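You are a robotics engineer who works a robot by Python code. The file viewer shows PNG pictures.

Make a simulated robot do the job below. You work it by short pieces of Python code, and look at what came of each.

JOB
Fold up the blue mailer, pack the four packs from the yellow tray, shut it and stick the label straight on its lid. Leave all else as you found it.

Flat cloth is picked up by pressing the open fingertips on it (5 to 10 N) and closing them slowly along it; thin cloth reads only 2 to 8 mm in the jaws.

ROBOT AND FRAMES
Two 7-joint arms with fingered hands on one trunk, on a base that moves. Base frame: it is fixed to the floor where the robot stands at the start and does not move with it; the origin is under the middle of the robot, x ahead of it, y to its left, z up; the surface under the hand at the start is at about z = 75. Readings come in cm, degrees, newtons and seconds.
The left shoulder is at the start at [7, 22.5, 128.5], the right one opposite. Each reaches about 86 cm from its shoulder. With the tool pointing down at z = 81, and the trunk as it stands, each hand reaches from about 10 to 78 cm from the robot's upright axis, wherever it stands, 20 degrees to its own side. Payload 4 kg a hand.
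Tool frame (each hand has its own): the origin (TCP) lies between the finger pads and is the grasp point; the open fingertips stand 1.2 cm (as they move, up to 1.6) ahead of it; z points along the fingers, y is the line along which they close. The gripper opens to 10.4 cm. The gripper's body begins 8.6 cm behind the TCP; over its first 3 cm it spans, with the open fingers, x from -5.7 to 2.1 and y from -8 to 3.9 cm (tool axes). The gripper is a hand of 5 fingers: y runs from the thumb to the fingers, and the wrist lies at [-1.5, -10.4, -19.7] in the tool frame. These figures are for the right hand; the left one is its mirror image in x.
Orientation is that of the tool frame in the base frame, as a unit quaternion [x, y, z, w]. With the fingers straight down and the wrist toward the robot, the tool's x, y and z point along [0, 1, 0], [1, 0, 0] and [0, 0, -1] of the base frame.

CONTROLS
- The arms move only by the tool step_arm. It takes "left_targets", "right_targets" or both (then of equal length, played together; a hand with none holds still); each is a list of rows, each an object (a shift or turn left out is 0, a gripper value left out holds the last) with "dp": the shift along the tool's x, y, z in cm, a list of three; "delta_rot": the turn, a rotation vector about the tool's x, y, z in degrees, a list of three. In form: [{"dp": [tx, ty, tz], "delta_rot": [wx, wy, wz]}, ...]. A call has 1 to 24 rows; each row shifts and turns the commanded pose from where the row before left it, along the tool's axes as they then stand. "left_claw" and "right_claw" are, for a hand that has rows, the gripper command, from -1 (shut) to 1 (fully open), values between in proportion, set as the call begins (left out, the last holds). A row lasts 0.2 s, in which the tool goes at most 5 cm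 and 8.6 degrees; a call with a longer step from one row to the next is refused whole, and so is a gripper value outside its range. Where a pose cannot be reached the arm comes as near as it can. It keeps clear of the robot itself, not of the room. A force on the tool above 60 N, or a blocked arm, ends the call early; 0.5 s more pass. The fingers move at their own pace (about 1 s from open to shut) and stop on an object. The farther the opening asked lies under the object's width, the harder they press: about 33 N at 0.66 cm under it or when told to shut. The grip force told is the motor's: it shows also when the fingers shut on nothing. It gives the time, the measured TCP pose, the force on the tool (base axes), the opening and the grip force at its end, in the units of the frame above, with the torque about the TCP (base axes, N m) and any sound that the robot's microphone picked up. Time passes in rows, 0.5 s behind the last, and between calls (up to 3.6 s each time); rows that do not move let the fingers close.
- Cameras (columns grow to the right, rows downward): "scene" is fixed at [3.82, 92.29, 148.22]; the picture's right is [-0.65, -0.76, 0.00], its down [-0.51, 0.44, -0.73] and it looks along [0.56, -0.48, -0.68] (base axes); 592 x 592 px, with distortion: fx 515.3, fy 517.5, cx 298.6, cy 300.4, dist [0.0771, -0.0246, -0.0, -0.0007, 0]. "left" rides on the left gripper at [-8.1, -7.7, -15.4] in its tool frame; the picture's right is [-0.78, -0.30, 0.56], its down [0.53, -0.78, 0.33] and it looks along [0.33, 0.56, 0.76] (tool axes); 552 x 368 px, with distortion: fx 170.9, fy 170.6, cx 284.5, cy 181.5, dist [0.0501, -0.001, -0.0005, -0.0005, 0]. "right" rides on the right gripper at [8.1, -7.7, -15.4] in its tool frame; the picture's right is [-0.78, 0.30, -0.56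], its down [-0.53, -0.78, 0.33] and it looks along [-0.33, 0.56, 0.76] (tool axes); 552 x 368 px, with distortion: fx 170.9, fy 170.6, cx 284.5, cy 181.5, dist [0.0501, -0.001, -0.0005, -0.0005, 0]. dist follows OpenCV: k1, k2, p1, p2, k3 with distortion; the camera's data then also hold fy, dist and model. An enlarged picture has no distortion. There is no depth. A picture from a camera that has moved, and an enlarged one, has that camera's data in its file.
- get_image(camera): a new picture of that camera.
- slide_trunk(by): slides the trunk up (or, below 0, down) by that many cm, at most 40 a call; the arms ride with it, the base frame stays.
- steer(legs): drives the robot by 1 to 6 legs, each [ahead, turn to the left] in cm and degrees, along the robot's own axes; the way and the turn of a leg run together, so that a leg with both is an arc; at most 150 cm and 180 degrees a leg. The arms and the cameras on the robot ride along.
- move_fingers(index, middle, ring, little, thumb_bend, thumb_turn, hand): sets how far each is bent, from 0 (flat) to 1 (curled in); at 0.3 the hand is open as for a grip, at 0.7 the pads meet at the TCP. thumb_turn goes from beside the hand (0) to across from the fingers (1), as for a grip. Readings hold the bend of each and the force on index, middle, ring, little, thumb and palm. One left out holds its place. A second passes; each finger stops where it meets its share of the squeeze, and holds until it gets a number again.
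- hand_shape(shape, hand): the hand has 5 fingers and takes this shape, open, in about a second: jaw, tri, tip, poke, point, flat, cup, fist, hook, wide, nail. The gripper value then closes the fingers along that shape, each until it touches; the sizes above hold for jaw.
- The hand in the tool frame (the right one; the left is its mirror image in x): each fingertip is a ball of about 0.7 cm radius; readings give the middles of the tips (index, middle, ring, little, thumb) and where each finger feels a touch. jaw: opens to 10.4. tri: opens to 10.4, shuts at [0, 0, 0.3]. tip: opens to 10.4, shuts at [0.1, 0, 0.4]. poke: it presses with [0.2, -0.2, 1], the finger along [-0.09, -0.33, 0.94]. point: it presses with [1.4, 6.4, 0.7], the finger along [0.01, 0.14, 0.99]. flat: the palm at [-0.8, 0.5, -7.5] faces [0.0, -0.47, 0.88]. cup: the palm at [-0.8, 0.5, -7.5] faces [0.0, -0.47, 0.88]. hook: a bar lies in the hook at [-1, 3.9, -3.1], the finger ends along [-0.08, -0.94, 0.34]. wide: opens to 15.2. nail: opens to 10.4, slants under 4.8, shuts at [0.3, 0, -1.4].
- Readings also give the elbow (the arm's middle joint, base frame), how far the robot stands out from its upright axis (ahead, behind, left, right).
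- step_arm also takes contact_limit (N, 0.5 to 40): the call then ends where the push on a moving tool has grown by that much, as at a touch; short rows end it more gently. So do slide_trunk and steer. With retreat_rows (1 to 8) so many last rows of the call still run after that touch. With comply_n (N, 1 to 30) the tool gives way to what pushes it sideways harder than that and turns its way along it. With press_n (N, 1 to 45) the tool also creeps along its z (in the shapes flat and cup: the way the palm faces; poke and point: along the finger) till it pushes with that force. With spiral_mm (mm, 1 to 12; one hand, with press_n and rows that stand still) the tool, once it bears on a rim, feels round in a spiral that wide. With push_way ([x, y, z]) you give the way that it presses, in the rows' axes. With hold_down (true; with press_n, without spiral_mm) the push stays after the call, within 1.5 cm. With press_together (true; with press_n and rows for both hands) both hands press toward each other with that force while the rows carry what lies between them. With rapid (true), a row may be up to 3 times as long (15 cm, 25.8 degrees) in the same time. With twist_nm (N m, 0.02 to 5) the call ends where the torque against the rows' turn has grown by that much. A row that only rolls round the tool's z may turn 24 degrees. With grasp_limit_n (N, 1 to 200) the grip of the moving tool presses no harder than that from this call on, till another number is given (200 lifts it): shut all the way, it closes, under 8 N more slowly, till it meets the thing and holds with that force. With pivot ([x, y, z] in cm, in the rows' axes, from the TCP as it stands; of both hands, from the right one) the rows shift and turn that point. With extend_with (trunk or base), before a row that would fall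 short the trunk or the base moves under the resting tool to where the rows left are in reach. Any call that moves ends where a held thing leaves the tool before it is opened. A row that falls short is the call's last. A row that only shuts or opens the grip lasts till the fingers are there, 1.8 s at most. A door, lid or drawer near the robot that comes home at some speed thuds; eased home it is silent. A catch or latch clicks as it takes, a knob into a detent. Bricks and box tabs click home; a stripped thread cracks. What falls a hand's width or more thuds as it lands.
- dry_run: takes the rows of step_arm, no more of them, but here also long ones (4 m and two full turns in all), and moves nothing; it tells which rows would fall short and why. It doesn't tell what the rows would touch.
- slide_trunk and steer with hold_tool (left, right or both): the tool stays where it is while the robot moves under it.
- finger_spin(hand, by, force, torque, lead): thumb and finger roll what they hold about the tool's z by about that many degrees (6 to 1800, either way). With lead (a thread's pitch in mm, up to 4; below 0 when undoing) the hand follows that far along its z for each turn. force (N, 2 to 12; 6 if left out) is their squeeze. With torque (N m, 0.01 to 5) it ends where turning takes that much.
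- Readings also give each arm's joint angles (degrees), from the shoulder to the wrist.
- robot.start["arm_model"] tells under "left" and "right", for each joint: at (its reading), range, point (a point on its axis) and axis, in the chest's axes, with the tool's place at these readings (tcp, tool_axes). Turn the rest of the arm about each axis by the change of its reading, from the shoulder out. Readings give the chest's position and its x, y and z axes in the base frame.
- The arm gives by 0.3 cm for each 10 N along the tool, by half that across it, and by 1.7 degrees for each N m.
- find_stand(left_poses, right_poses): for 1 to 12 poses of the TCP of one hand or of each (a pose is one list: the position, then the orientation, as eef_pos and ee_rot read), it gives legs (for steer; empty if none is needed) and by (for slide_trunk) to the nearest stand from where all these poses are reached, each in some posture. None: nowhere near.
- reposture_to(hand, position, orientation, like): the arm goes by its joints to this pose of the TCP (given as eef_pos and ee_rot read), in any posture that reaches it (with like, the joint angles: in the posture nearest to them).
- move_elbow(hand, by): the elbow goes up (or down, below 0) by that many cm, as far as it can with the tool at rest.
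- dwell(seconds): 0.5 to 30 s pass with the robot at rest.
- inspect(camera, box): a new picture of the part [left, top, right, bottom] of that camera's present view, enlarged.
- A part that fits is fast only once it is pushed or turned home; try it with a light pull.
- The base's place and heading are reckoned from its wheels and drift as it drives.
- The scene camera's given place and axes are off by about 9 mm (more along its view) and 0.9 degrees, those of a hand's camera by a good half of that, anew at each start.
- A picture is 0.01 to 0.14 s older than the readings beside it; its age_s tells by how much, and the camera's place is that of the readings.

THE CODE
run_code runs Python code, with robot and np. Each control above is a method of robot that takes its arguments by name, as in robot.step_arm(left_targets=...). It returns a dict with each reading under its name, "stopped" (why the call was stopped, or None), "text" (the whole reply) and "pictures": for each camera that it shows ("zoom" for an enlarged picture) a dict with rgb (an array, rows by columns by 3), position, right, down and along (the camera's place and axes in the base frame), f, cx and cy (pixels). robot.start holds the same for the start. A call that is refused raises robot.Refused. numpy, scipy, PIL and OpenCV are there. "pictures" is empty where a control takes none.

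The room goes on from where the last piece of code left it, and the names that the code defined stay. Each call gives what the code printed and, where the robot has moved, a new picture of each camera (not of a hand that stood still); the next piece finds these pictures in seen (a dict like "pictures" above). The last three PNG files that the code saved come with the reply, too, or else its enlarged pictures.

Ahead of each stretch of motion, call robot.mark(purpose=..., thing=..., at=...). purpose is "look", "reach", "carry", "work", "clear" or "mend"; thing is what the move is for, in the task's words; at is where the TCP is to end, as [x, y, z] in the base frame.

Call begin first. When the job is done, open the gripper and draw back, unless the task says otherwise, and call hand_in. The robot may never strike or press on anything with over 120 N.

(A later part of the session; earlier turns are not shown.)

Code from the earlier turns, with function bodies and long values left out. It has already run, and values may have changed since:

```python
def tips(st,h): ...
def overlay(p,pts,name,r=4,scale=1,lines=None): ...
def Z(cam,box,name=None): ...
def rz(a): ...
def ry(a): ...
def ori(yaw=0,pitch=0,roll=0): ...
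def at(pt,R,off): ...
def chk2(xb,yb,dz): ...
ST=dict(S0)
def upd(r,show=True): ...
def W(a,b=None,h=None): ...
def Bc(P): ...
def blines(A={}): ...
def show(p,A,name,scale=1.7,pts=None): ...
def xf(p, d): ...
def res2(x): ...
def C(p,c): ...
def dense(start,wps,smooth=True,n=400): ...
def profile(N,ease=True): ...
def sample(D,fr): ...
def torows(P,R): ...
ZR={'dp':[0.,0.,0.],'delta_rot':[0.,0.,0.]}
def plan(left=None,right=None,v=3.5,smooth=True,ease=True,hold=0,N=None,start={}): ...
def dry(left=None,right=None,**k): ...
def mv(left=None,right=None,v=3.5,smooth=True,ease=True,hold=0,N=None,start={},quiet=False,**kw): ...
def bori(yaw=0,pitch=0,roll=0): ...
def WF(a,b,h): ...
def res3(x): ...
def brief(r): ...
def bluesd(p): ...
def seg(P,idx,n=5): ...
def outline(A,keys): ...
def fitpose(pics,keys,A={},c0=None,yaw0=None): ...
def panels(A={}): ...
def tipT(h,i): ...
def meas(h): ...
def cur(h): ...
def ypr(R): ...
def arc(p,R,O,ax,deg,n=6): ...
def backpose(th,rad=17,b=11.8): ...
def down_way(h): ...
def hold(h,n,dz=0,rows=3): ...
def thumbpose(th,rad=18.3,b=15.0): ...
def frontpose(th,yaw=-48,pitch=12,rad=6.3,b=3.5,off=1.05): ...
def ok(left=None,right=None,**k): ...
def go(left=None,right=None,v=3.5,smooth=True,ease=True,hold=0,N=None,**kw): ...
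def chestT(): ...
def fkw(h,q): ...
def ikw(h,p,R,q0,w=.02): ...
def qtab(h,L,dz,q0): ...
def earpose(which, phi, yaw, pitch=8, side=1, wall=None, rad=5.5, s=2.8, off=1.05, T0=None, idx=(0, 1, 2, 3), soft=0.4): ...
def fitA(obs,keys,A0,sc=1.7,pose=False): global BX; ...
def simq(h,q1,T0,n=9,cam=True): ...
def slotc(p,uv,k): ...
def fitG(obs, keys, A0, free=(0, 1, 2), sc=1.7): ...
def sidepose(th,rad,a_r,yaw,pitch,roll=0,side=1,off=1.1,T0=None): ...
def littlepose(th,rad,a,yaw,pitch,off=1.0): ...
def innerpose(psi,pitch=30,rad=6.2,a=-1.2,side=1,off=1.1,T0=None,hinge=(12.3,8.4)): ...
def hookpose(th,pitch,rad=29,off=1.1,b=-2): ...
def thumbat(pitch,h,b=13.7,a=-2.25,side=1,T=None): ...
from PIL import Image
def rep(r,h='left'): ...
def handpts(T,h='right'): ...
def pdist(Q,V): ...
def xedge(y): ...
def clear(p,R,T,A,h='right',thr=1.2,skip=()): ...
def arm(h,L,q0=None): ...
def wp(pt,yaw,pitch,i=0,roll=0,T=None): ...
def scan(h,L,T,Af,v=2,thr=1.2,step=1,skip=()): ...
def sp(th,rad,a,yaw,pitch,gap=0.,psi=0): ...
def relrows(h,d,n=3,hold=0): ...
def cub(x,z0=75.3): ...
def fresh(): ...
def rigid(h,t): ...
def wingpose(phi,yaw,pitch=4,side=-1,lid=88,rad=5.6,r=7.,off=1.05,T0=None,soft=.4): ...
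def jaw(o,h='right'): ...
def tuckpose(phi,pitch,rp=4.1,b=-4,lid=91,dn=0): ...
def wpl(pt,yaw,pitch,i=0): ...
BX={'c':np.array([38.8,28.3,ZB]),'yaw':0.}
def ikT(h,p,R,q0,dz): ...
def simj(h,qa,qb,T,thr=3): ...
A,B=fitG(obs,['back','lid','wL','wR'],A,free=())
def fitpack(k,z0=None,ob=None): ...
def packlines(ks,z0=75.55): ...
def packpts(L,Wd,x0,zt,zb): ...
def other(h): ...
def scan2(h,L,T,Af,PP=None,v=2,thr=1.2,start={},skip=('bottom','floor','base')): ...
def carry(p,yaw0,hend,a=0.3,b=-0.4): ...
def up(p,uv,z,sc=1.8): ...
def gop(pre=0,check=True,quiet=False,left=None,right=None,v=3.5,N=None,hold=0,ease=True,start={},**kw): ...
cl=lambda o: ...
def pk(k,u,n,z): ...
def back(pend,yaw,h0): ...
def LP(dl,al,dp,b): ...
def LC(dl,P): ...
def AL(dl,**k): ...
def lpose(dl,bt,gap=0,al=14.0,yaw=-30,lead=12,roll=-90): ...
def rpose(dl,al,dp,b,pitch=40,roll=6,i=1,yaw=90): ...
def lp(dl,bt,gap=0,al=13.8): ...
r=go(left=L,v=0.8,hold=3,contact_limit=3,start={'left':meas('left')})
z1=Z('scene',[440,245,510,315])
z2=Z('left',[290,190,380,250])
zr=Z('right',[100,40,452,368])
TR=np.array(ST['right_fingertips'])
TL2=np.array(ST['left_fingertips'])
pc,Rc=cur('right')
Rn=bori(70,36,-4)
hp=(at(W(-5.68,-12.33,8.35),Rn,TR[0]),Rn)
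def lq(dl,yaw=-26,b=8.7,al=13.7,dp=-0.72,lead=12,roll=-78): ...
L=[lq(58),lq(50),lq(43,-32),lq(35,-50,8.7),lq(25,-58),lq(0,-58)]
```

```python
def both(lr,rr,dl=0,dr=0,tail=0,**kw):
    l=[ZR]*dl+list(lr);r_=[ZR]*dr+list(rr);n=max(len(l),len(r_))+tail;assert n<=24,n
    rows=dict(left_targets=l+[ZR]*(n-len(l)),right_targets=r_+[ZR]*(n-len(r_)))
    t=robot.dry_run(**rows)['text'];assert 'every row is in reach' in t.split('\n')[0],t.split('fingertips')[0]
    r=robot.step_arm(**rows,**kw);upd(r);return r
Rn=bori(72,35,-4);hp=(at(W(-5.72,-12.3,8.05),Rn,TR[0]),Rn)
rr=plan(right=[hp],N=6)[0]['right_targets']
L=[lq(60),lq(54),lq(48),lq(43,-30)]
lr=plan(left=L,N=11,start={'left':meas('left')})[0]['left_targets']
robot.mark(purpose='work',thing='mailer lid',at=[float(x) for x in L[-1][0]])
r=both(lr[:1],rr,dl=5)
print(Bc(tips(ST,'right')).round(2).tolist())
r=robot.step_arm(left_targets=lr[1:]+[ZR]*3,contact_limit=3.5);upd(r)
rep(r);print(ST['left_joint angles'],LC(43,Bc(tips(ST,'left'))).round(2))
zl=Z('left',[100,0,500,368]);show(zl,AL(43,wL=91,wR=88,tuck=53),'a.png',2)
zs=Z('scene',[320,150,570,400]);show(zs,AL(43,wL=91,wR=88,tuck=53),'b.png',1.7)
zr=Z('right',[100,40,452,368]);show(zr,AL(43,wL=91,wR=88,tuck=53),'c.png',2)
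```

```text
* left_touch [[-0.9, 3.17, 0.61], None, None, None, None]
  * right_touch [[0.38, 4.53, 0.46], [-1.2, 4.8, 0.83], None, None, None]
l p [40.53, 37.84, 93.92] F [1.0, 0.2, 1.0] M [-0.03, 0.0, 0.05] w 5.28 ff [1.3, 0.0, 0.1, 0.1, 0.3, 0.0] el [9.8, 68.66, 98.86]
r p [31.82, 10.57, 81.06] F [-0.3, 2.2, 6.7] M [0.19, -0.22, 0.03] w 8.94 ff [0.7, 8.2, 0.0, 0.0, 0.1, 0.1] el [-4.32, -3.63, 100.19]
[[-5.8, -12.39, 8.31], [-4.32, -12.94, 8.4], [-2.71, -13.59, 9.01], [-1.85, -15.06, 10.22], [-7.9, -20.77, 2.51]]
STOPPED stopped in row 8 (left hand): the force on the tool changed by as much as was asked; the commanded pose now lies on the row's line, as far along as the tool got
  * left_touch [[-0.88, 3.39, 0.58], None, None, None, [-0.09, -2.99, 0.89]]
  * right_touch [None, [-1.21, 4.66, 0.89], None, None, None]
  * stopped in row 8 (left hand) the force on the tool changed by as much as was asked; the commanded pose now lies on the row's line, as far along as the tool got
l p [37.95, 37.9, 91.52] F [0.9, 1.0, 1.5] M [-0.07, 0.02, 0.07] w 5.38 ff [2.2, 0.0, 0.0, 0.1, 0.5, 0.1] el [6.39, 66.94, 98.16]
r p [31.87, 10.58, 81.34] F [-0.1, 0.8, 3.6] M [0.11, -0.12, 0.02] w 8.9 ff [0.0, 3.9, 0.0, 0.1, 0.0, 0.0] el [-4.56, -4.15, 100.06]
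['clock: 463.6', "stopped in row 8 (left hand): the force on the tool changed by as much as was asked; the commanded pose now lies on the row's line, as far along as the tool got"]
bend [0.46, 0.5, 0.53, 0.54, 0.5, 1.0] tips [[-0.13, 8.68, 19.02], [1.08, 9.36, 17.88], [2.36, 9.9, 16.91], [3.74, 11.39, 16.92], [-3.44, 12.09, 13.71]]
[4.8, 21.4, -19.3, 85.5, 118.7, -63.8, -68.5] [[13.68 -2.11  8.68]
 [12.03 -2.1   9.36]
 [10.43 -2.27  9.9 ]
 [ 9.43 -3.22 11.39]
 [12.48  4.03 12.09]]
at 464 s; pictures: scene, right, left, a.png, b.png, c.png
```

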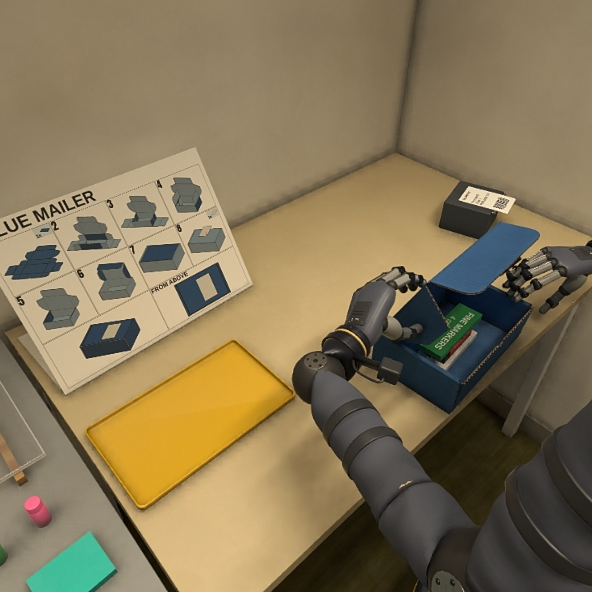

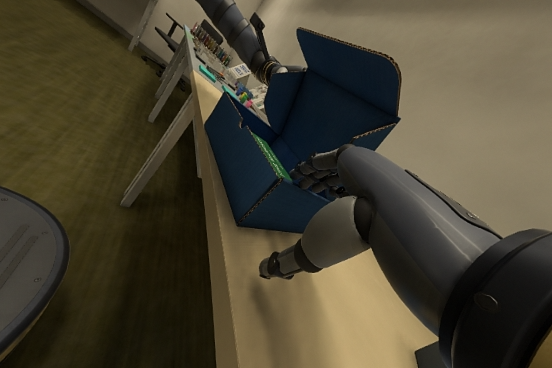

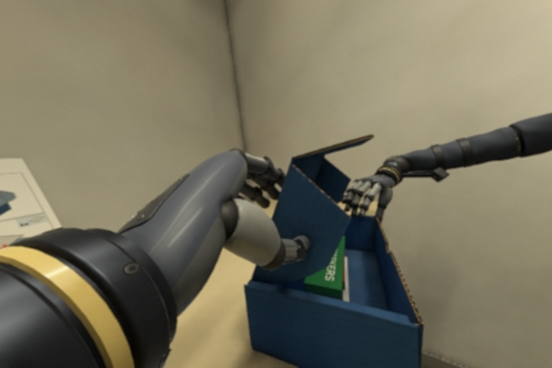

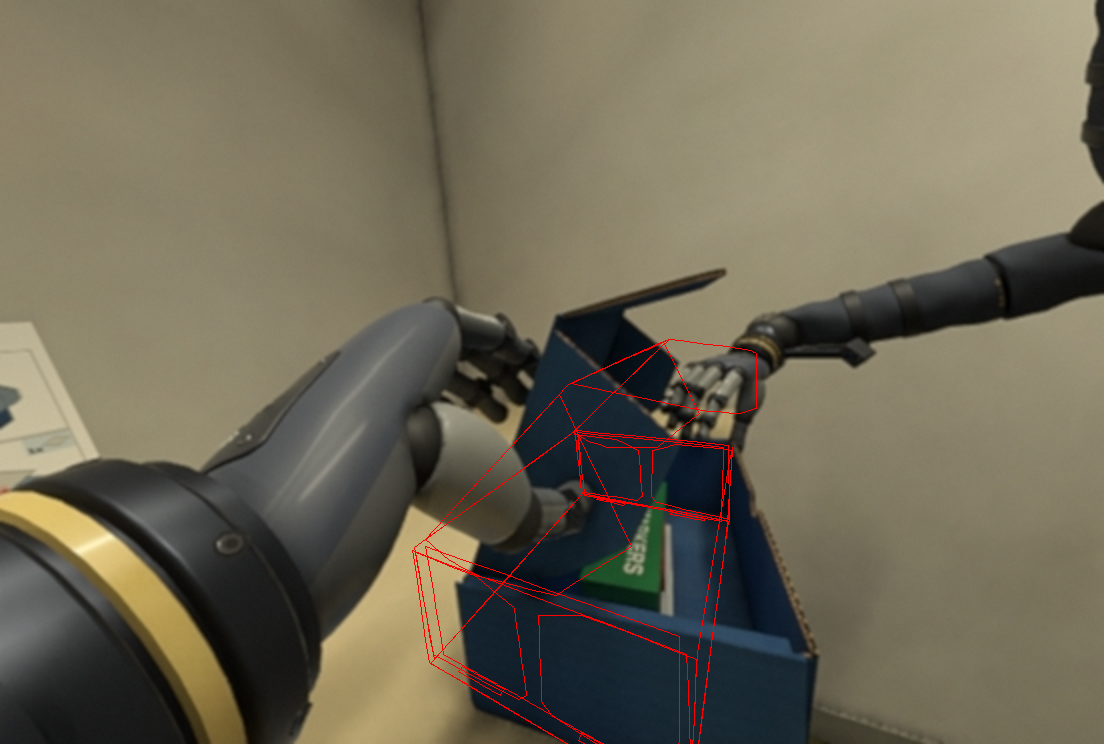

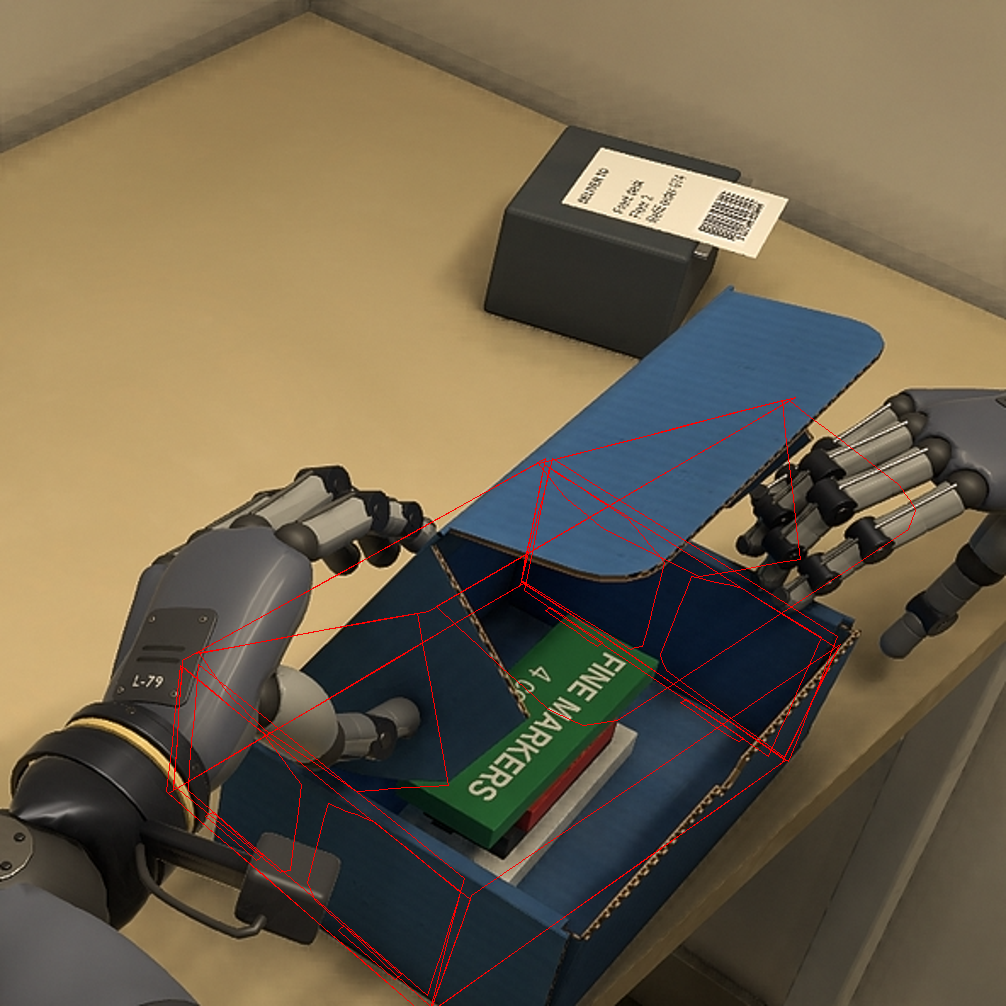

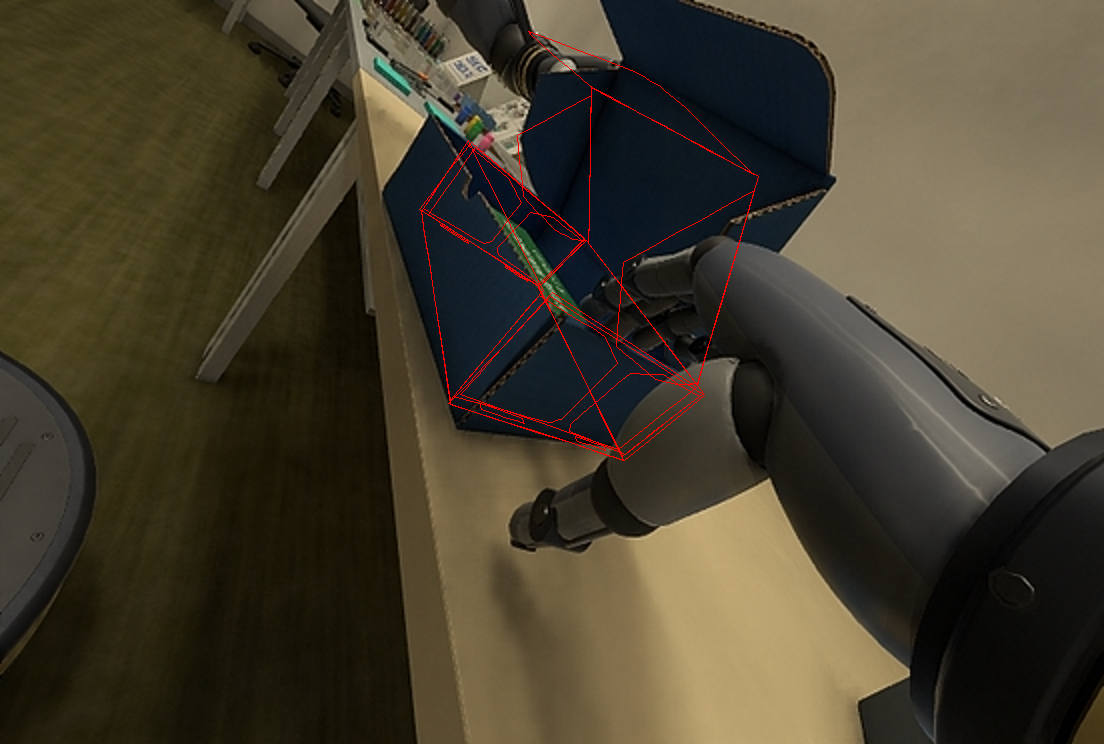

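```python
zs=Z('scene',[350,200,570,420]);overlay(zs,None,'a.png',scale=1.7)
zl=Z('left',[200,100,460,368]);overlay(zl,None,'b.png',scale=2)
zr=Z('right',[170,10,430,260]);overlay(zr,None,'c.png',scale=2)
```

```text
at 464 s; pictures: a.png, b.png, c.png
```

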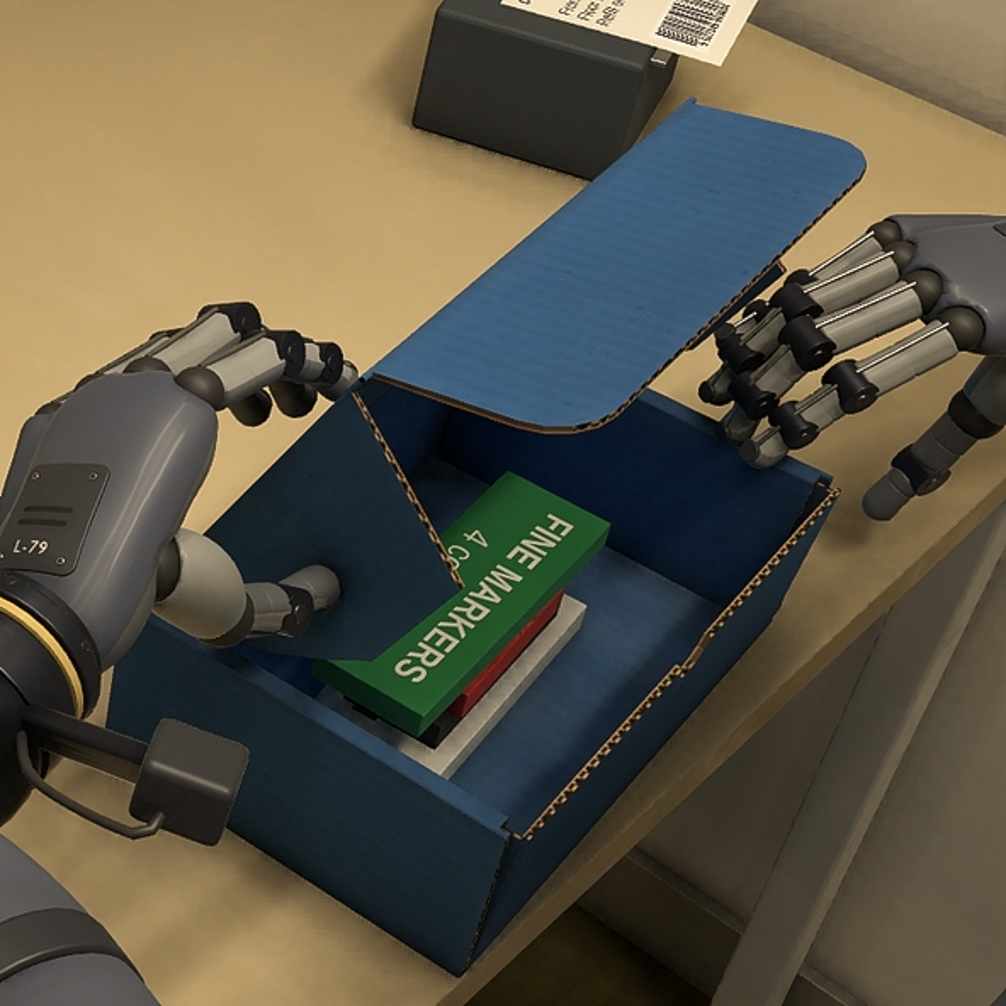

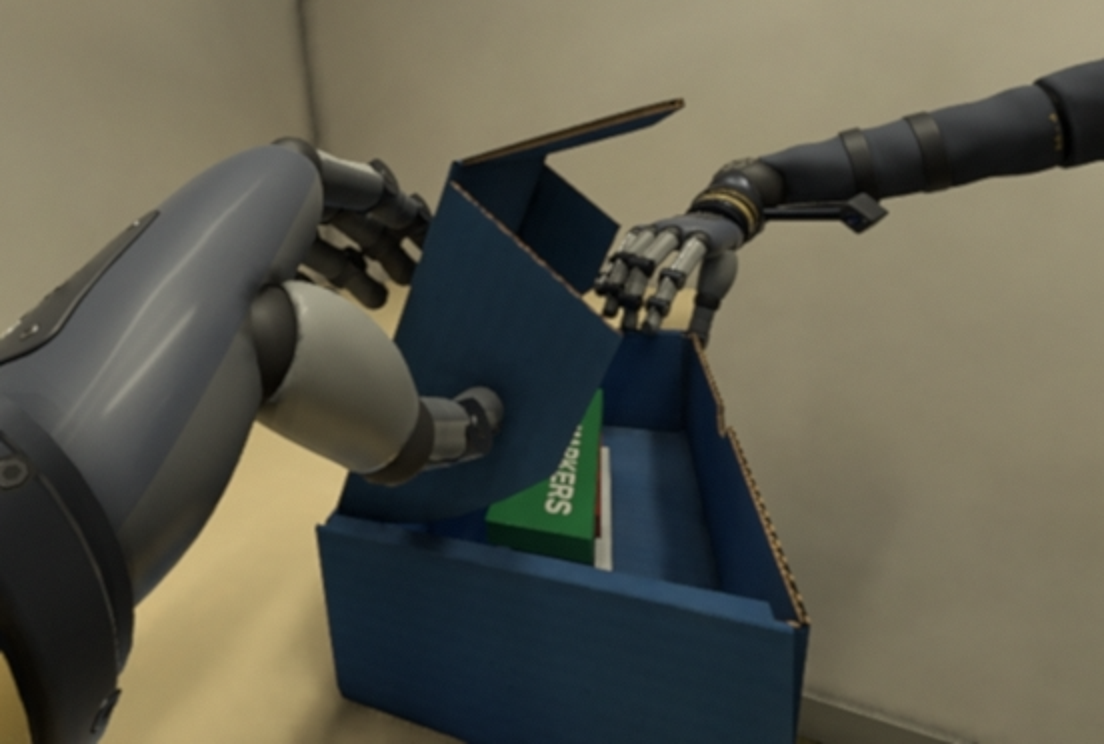

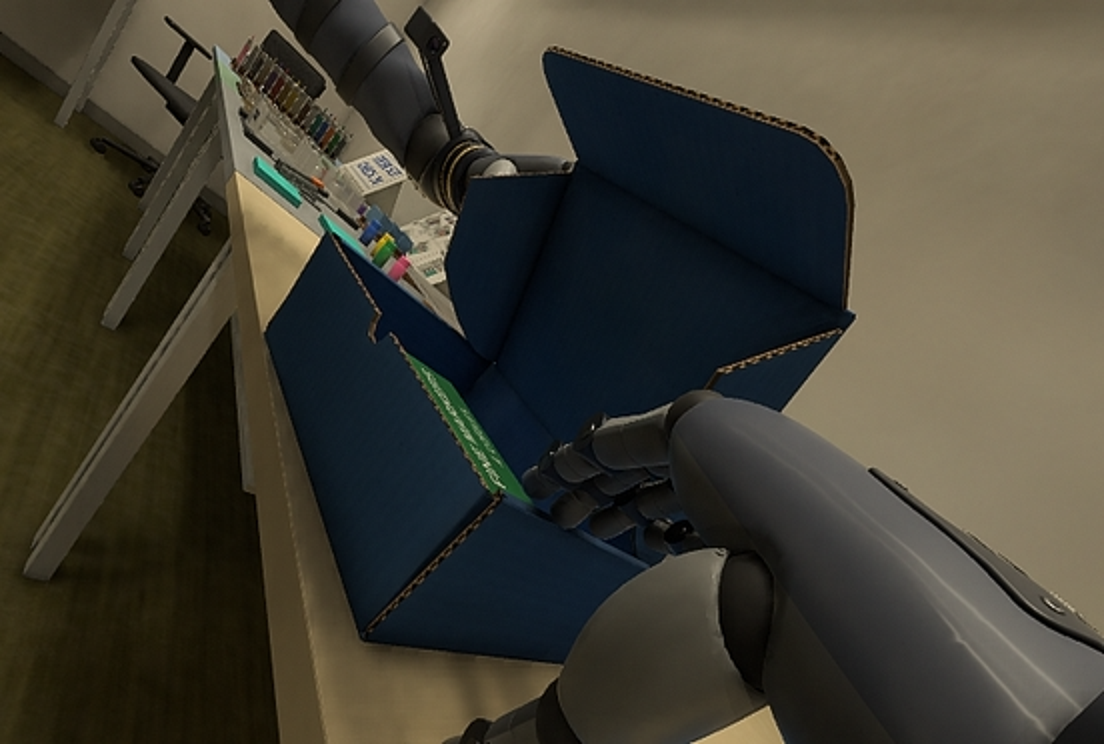

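```python
D=panels(AL(63,wL=93));print(np.round(D['wL'],1).tolist(),np.round(D['oL'],1).tolist(),np.round(D['tuck'],1).tolist())
def S(p,sc,L): return [(p,(np.array(uv)+.5)/sc-.5,k,i) for uv,k,i in L]
iw4=int(np.argmin(np.linalg.norm(LC(63,D['wL'])[:,:2]-[12.7,7.2],axis=1)));iw3=int(np.argmin(np.linalg.norm(LC(63,D['wL'])[:,:2]-[6.8,7.2],axis=1)))
obs=S(zs,1.7,[((520,837),'front',2),((836,490),'front',3),((694,99),'lid',3),((362,378),'lid',2),((462,585),'wL',iw4),((372,660),'wL',iw3),((783,265),'wR',4)])
obs+=S(zl,2,[((803,623),'front',2),((695,337),'front',3),((455,163),'lid',2),((617,332),'wL',iw4),((548,478),'wL',iw3),((620,226),'wR',4)])
obs+=S(zr,2,[((330,233),'front',2),((268,334),'front',1),((498,492),'front',3),((365,637),'front',0),((853,316),'lid',3),((722,371),'wR',4),((471,178),'wL',iw4),((446,272),'wL',iw3)])
A1,B1=fitG(obs,['lid','wL','wR'],AL(63,wL=93,tuck=53),free=(0,1,2,3,4,5),sc=1)
A2,B2=fitG(obs,['lid','wL','wR'],AL(63,wL=93,tuck=53),free=(0,1,2),sc=1)
BXold=dict(BX);BX.update(B2);print(180-A2['lid']-A2['back'])
show(zs,A2,'a.png',1.7);show(zl,A2,'b.png',2);show(zr,A2,'c.png',2)
print('left',LC(180-A2['lid']-A2['back'],Bc(tips(ST,'left'))).round(2).tolist());print('right',Bc(tips(ST,'right')).round(2).tolist())
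for c in[(-8.25,12.6),(-8.25,-12.6)]: w=W(*c,0);print(w,xedge(w[1]))
```

```text
[[8.3, 11.4, 8.4], [6.2, 11.3, 8.1], [3.8, 11.2, 8.5], [-1.1, 11.1, 10.9], [-3.8, 11.1, 16.1], [1.5, 11.4, 21.7]] [[-8.3, 12.5, 0.0], [-8.3, 12.5, 8.2], [8.3, 12.5, 8.2], [8.3, 12.5, 0.0]] [[1.2, -11.0, 22.4], [1.2, 11.0, 22.4], [-4.6, 11.0, 22.9], [-5.8, 10.4, 23.0], [-6.4, 9.1, 23.0], [-6.4, -9.1, 23.0], [-5.8, -10.4, 23.0], [-4.6, -11.0, 22.9]]
{'lid': 28.5, 'wL': 90.6, 'wR': 82.8} {'c': array([37.17, 26.76, 75.3 ]), 'yaw': np.float64(7.566606058127537)} roll,pitch,z [-0.28 -0.7   0.03] res [ 3.6  0.   0.9 -2.4 -0.9 -1.7  0.2  1.2 -0.2  0.8 -2.2 -2.9 -1.   2.3 -0.1  0.6 -1.9 -1.7 -0.3 -3.3  0.3  2.4 -2.4 -2.1 -1.1  0.2 -1.8 -0.2 -2.1  1.6 -4.2
 -1.1 -1.3 -0.9  1.8 -2.4 -0.   3.3 -0.7  1.9 -0.5  0.6]
{'lid': 28.9, 'wL': 90.6, 'wR': 82.4} {'c': array([37.03, 26.8 , 75.3 ]), 'yaw': np.float64(7.541635429606481)} roll,pitch,z [0. 0. 0.] res [ 4.4 -1.   1.5 -2.2 -1.8 -0.6 -0.3  0.6 -0.3  0.4 -2.2 -2.6 -1.3  3.1  0.7 -1.1 -1.6 -1.7 -0.9 -2.8 -0.1  2.2 -2.2 -1.8 -1.2  0.8 -1.4 -1.4 -2.5  0.2 -4.5
 -1.6 -2.8 -1.8  1.  -0.4 -0.5  5.  -0.5  2.1 -0.6  0.6]
63.49155442583624
left [[11.94, -0.44, 8.53], [10.33, -1.1, 9.0], [8.87, -1.88, 9.3], [8.15, -3.33, 10.54], [8.38, 4.33, 12.45]]
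right [[-5.64, -11.09, 8.63], [-4.26, -12.08, 8.6], [-2.83, -12.99, 9.32], [-2.24, -14.59, 10.53], [-9.15, -19.13, 2.76]]
[27.2 38.2 75.3] 27.554982311749725
[30.51 13.22 75.3 ] 28.65419091393808
at 464 s; pictures: a.png, b.png, c.png
```

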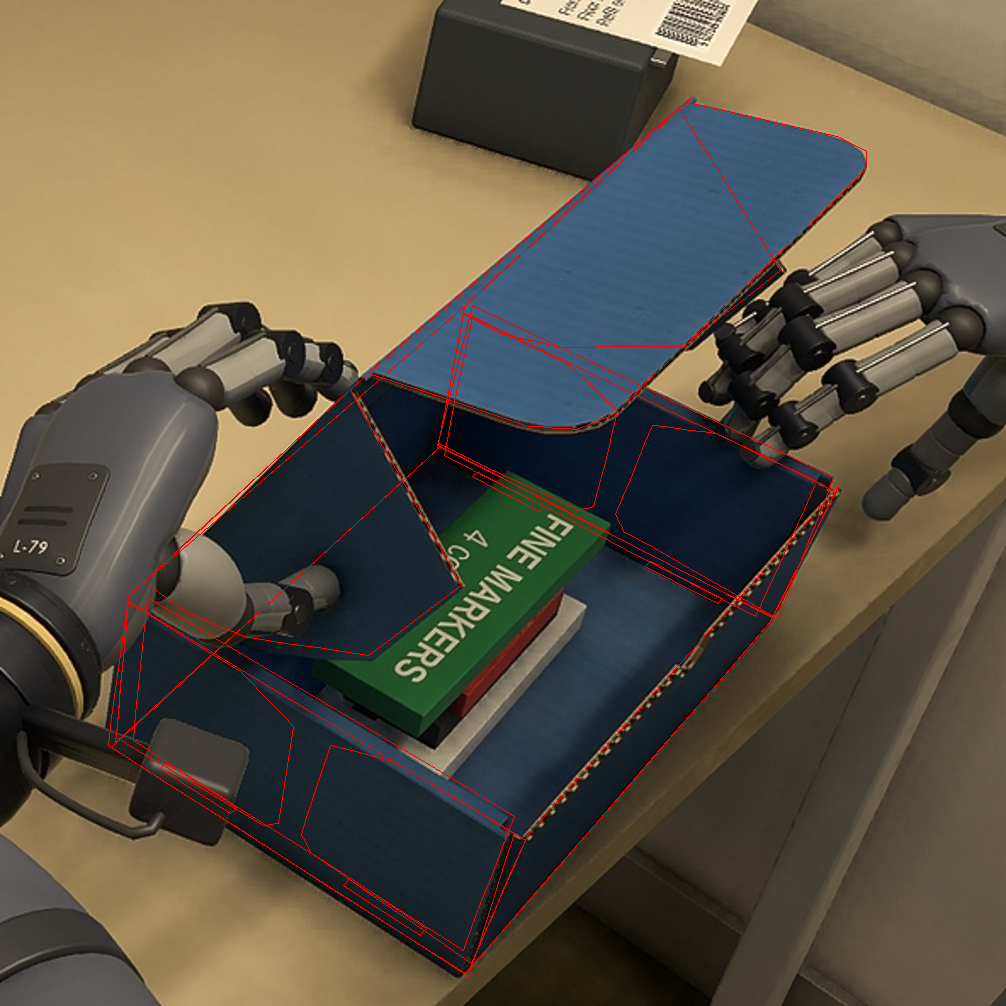

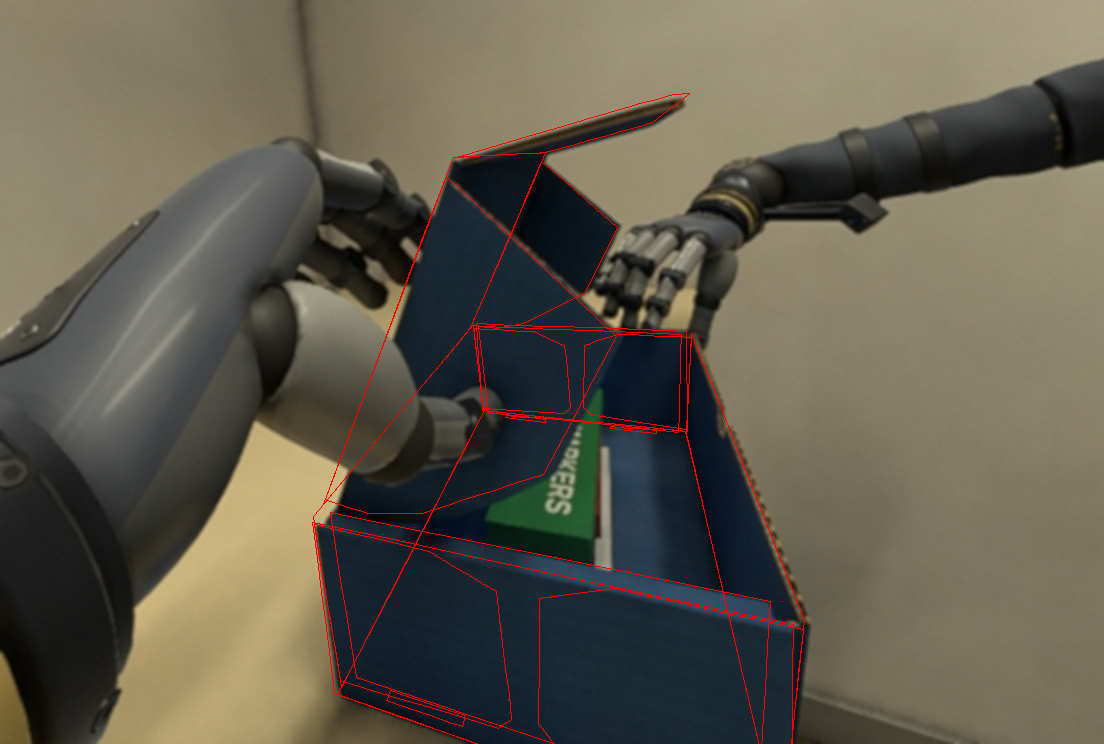

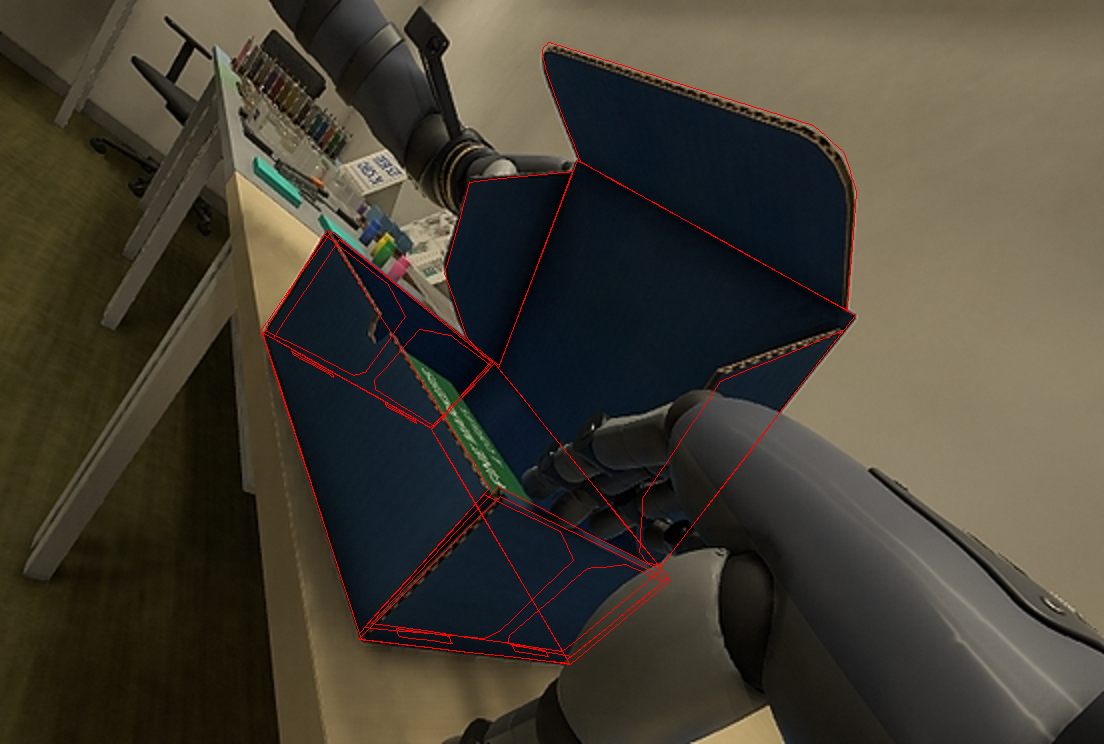

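```python
A.update(A2);A['tuck']=54
TR=np.array(ST['right_fingertips']);Rn=bori(80,35,-2)
rp=lambda a,b,h,R=Rn:(at(W(a,b,h),R,TR[0]),R)
p,R=cur('right');print(Bc(p+R@TR[0]))
L=[(p+W(0,-.5,1.2)-W(0,0,0),R),rp(-3.0,-14.2,9.9,bori(72,35,-3)),rp(3.0,-14.3,9.3),rp(3.9,-13.4,8.95)]
scan2('right',L,TR,A,thr=0.7,v=1,skip=('floor','efR','ebR'));arm('right',L+[rp(4,-12.15,8.6)])
print(Bc(rp(4,-12.15,8.6)[0]+TR@Rn.T).round(2).tolist(),clear(*rp(4,-12.15,8.6),TR,{**A,'wR':91},'right',1.0))
robot.mark(purpose='mend',thing='mailer right wing',at=[float(x) for x in rp(4,-12.15,8.6)[0]])
r=go(right=L,v=2.2,hold=2)
print(Bc(tips(ST,'right')).round(2).tolist())
zs=Z('scene',[350,200,570,420]);show(zs,A,'a.png',1.7)
zr=Z('right',[190,100,390,300]);show(zr,A,'c.png',2)
```

```text
[ -5.5  -11.26   8.36]
0 / 17 [ -7.1 -15.6   5.8] {'oR': ('f1', -0.6), 'iR': ('f1', -0.5)}
1 / 17 [ -7.1 -15.7   6.2] {'oR': ('f1', -0.3), 'iR': ('f0', -0.2)}
2 / 17 [ -7.1 -16.    6.9] {'oR': ('f1', 0.4), 'iR': ('f0', 0.4)}
3 / 17 [ -7.  -16.5   7.1] {'oR': ('f0', 0.6), 'iR': ('f0', 0.6)}
4 / 17 [ -6.6 -17.    7.2] {'oR': ('f0', 0.7)}
16 / 17 [  3.5 -18.3   6.5] {'oR': ('f0', 0.6)}
17 / 17 [  3.7 -18.    6.4] {'wR': ('f0', 0.5), 'oR': ('f0', 0.3)}
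  q [ -21   26   11   95  103  -70 -100] e 0.0 el [ -4.  -4. 100.] wr [25. -9. 93.]
  q [  -7   31    6   81  105  -82 -102] e 0.0 el [  3.  -7. 100.] wr [ 33. -12.  93.]
  q [  14   29   -3   60  101  -92 -107] e 0.0 el [ 13.  -5. 101.] wr [ 42. -11.  92.]
  q [  16   28   -4   58  100  -91 -107] e 0.0 el [ 14.  -4. 101.] wr [ 43. -10.  92.]
  q [  15   27   -4   59  100  -90 -106] e 0.0 el [ 14.  -4. 101.] wr [43. -9. 92.]
[[4.0, -12.15, 8.6], [5.62, -12.64, 8.52], [7.29, -13.04, 9.19], [8.41, -14.37, 10.36], [3.1, -20.88, 2.74]] {'back': ('f2', 0.8), 'lid': ('f2', 0.8), 'ebR': ('f1', -0.0), 'wR': ('f0', -0.1), 'oR': ('f1', -0.5), 'iR': ('f0', -0.4)}
  * left_mean force [0.87, 0.49, 1.58]
  * left_touch [[-0.95, 3.38, 0.64], None, None, None, [-0.1, -2.9, 0.92]]
  * right_mean force [-0.02, -0.04, -0.03]
l p [37.98, 37.82, 91.61] F [1.4, 1.0, 0.1] M [-0.05, 0.02, 0.02] w 5.41 ff [1.7, 0.0, 0.0, 0.1, 0.4, 0.1] el [6.39, 66.94, 98.16]
r p [42.89, 9.47, 81.54] F [-0.4, -0.5, 0.0] M [0.01, 0.02, -0.04] w 8.9 ff [0.1, 0.1, 0.1, 0.1, 0.1, 0.0] el [13.88, -4.6, 101.35]
[[3.75, -13.34, 8.81], [5.35, -13.7, 8.94], [7.05, -14.23, 9.38], [8.18, -15.55, 10.55], [2.82, -22.1, 2.99]]
at 466 s; pictures: scene, right, a.png, c.png
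```

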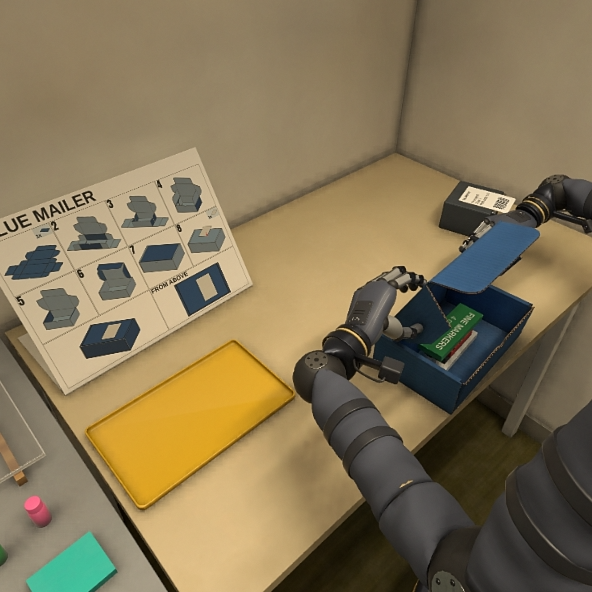

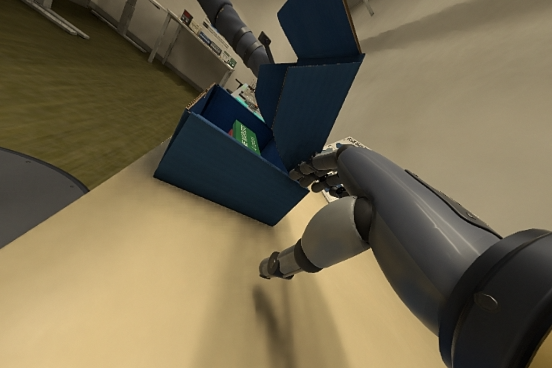

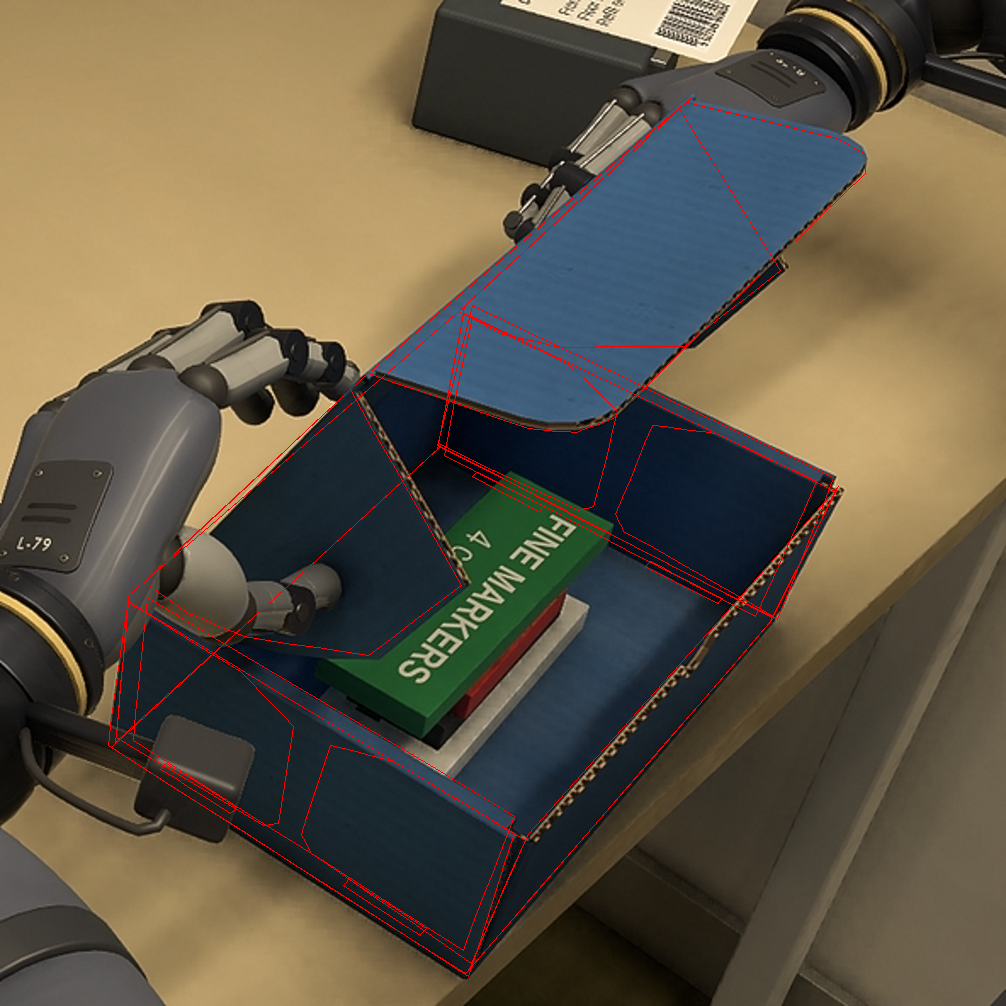

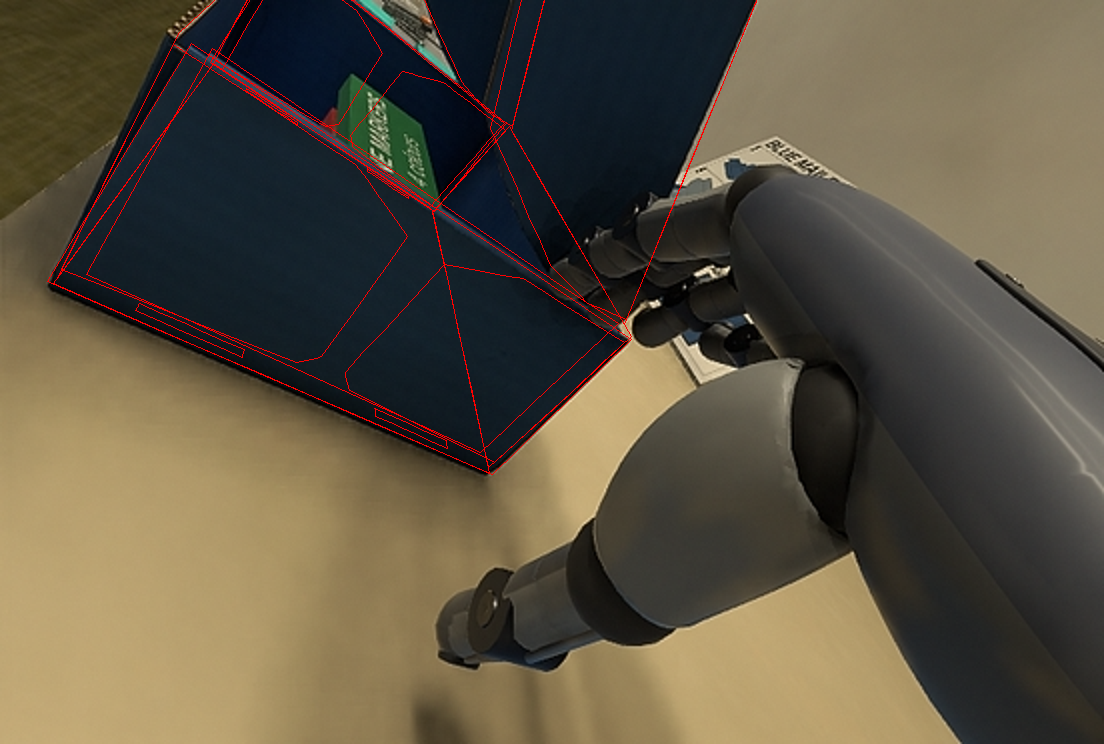

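```python
r=go(right=[rp(4.0,-12.2,8.9)],v=0.5,hold=2,contact_limit=4)
print(r['stopped'],r.get('right_touch'),Bc(tips(ST,'right')).round(2).tolist())
r=hold('right',18,dz=-0.25,rows=5)
print(r.get('right_touch'),Bc(tips(ST,'right')).round(2).tolist())
zs=Z('scene',[350,200,570,420]);show(zs,{**A,'wR':91},'a.png',1.7)
zr=Z('right',[170,10,430,260]);show(zr,{**A,'wR':91},'c.png',2)
zl=Z('left',[290,120,410,220]);show(zl,{**A,'wR':91},'b.png',2)
```

```text
* left_mean force [1.14, 0.72, 1.04]
  * left_touch [[-0.9, 3.4, 0.62], None, None, None, [-0.11, -2.99, 0.75]]
  * right_mean force [0.05, -0.54, 0.1]
  * right_touch [[1.03, 5.7, 1.0], None, None, None, None]
l p [37.98, 37.81, 91.61] F [1.9, 0.4, 0.9] M [-0.03, 0.01, 0.03] w 5.41 ff [1.7, 0.0, 0.1, 0.1, 0.3, 0.0] el [6.39, 66.94, 98.16]
r p [42.98, 10.57, 81.65] F [1.5, -1.0, -0.7] M [-0.02, 0.0, -0.01] w 8.99 ff [0.7, 0.1, 0.0, 0.0, 0.0, 0.0] el [13.64, -4.73, 100.74]
None [[1.03, 5.7, 1.0], None, None, None, None] [[4.02, -12.4, 8.93], [5.58, -12.63, 9.08], [7.27, -13.17, 9.53], [8.39, -14.49, 10.69], [3.07, -21.01, 3.09]]
  * left_mean force [1.42, 1.04, 1.45]
  * left_touch [[-0.82, 3.38, 0.56], None, None, None, [-0.09, -2.87, 0.91]]
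  * right_mean force [-0.88, -2.78, 13.77]
  * right_still pressing with 18
  * right_touch [[0.63, 5.14, 0.67], [-0.92, 5.56, 1.01], None, None, None]
l p [37.91, 37.72, 91.56] F [1.3, 0.6, 1.6] M [-0.03, -0.01, 0.02] w 5.37 ff [2.1, 0.0, 0.1, 0.0, 0.3, 0.1] el [6.39, 66.94, 98.16]
r p [42.94, 10.78, 80.71] F [-1.7, -1.1, 19.0] M [0.92, -0.1, 0.03] w 9.04 ff [8.3, 10.8, 0.0, 0.1, 0.0, 0.0] el [14.28, -3.95, 100.93]
[[0.63, 5.14, 0.67], [-0.92, 5.56, 1.01], None, None, None] [[3.89, -11.94, 8.5], [5.53, -12.36, 8.45], [7.18, -13.05, 8.78], [8.26, -14.41, 9.94], [3.14, -20.69, 2.01]]
at 469 s; pictures: scene, right, a.png, c.png, b.png
```

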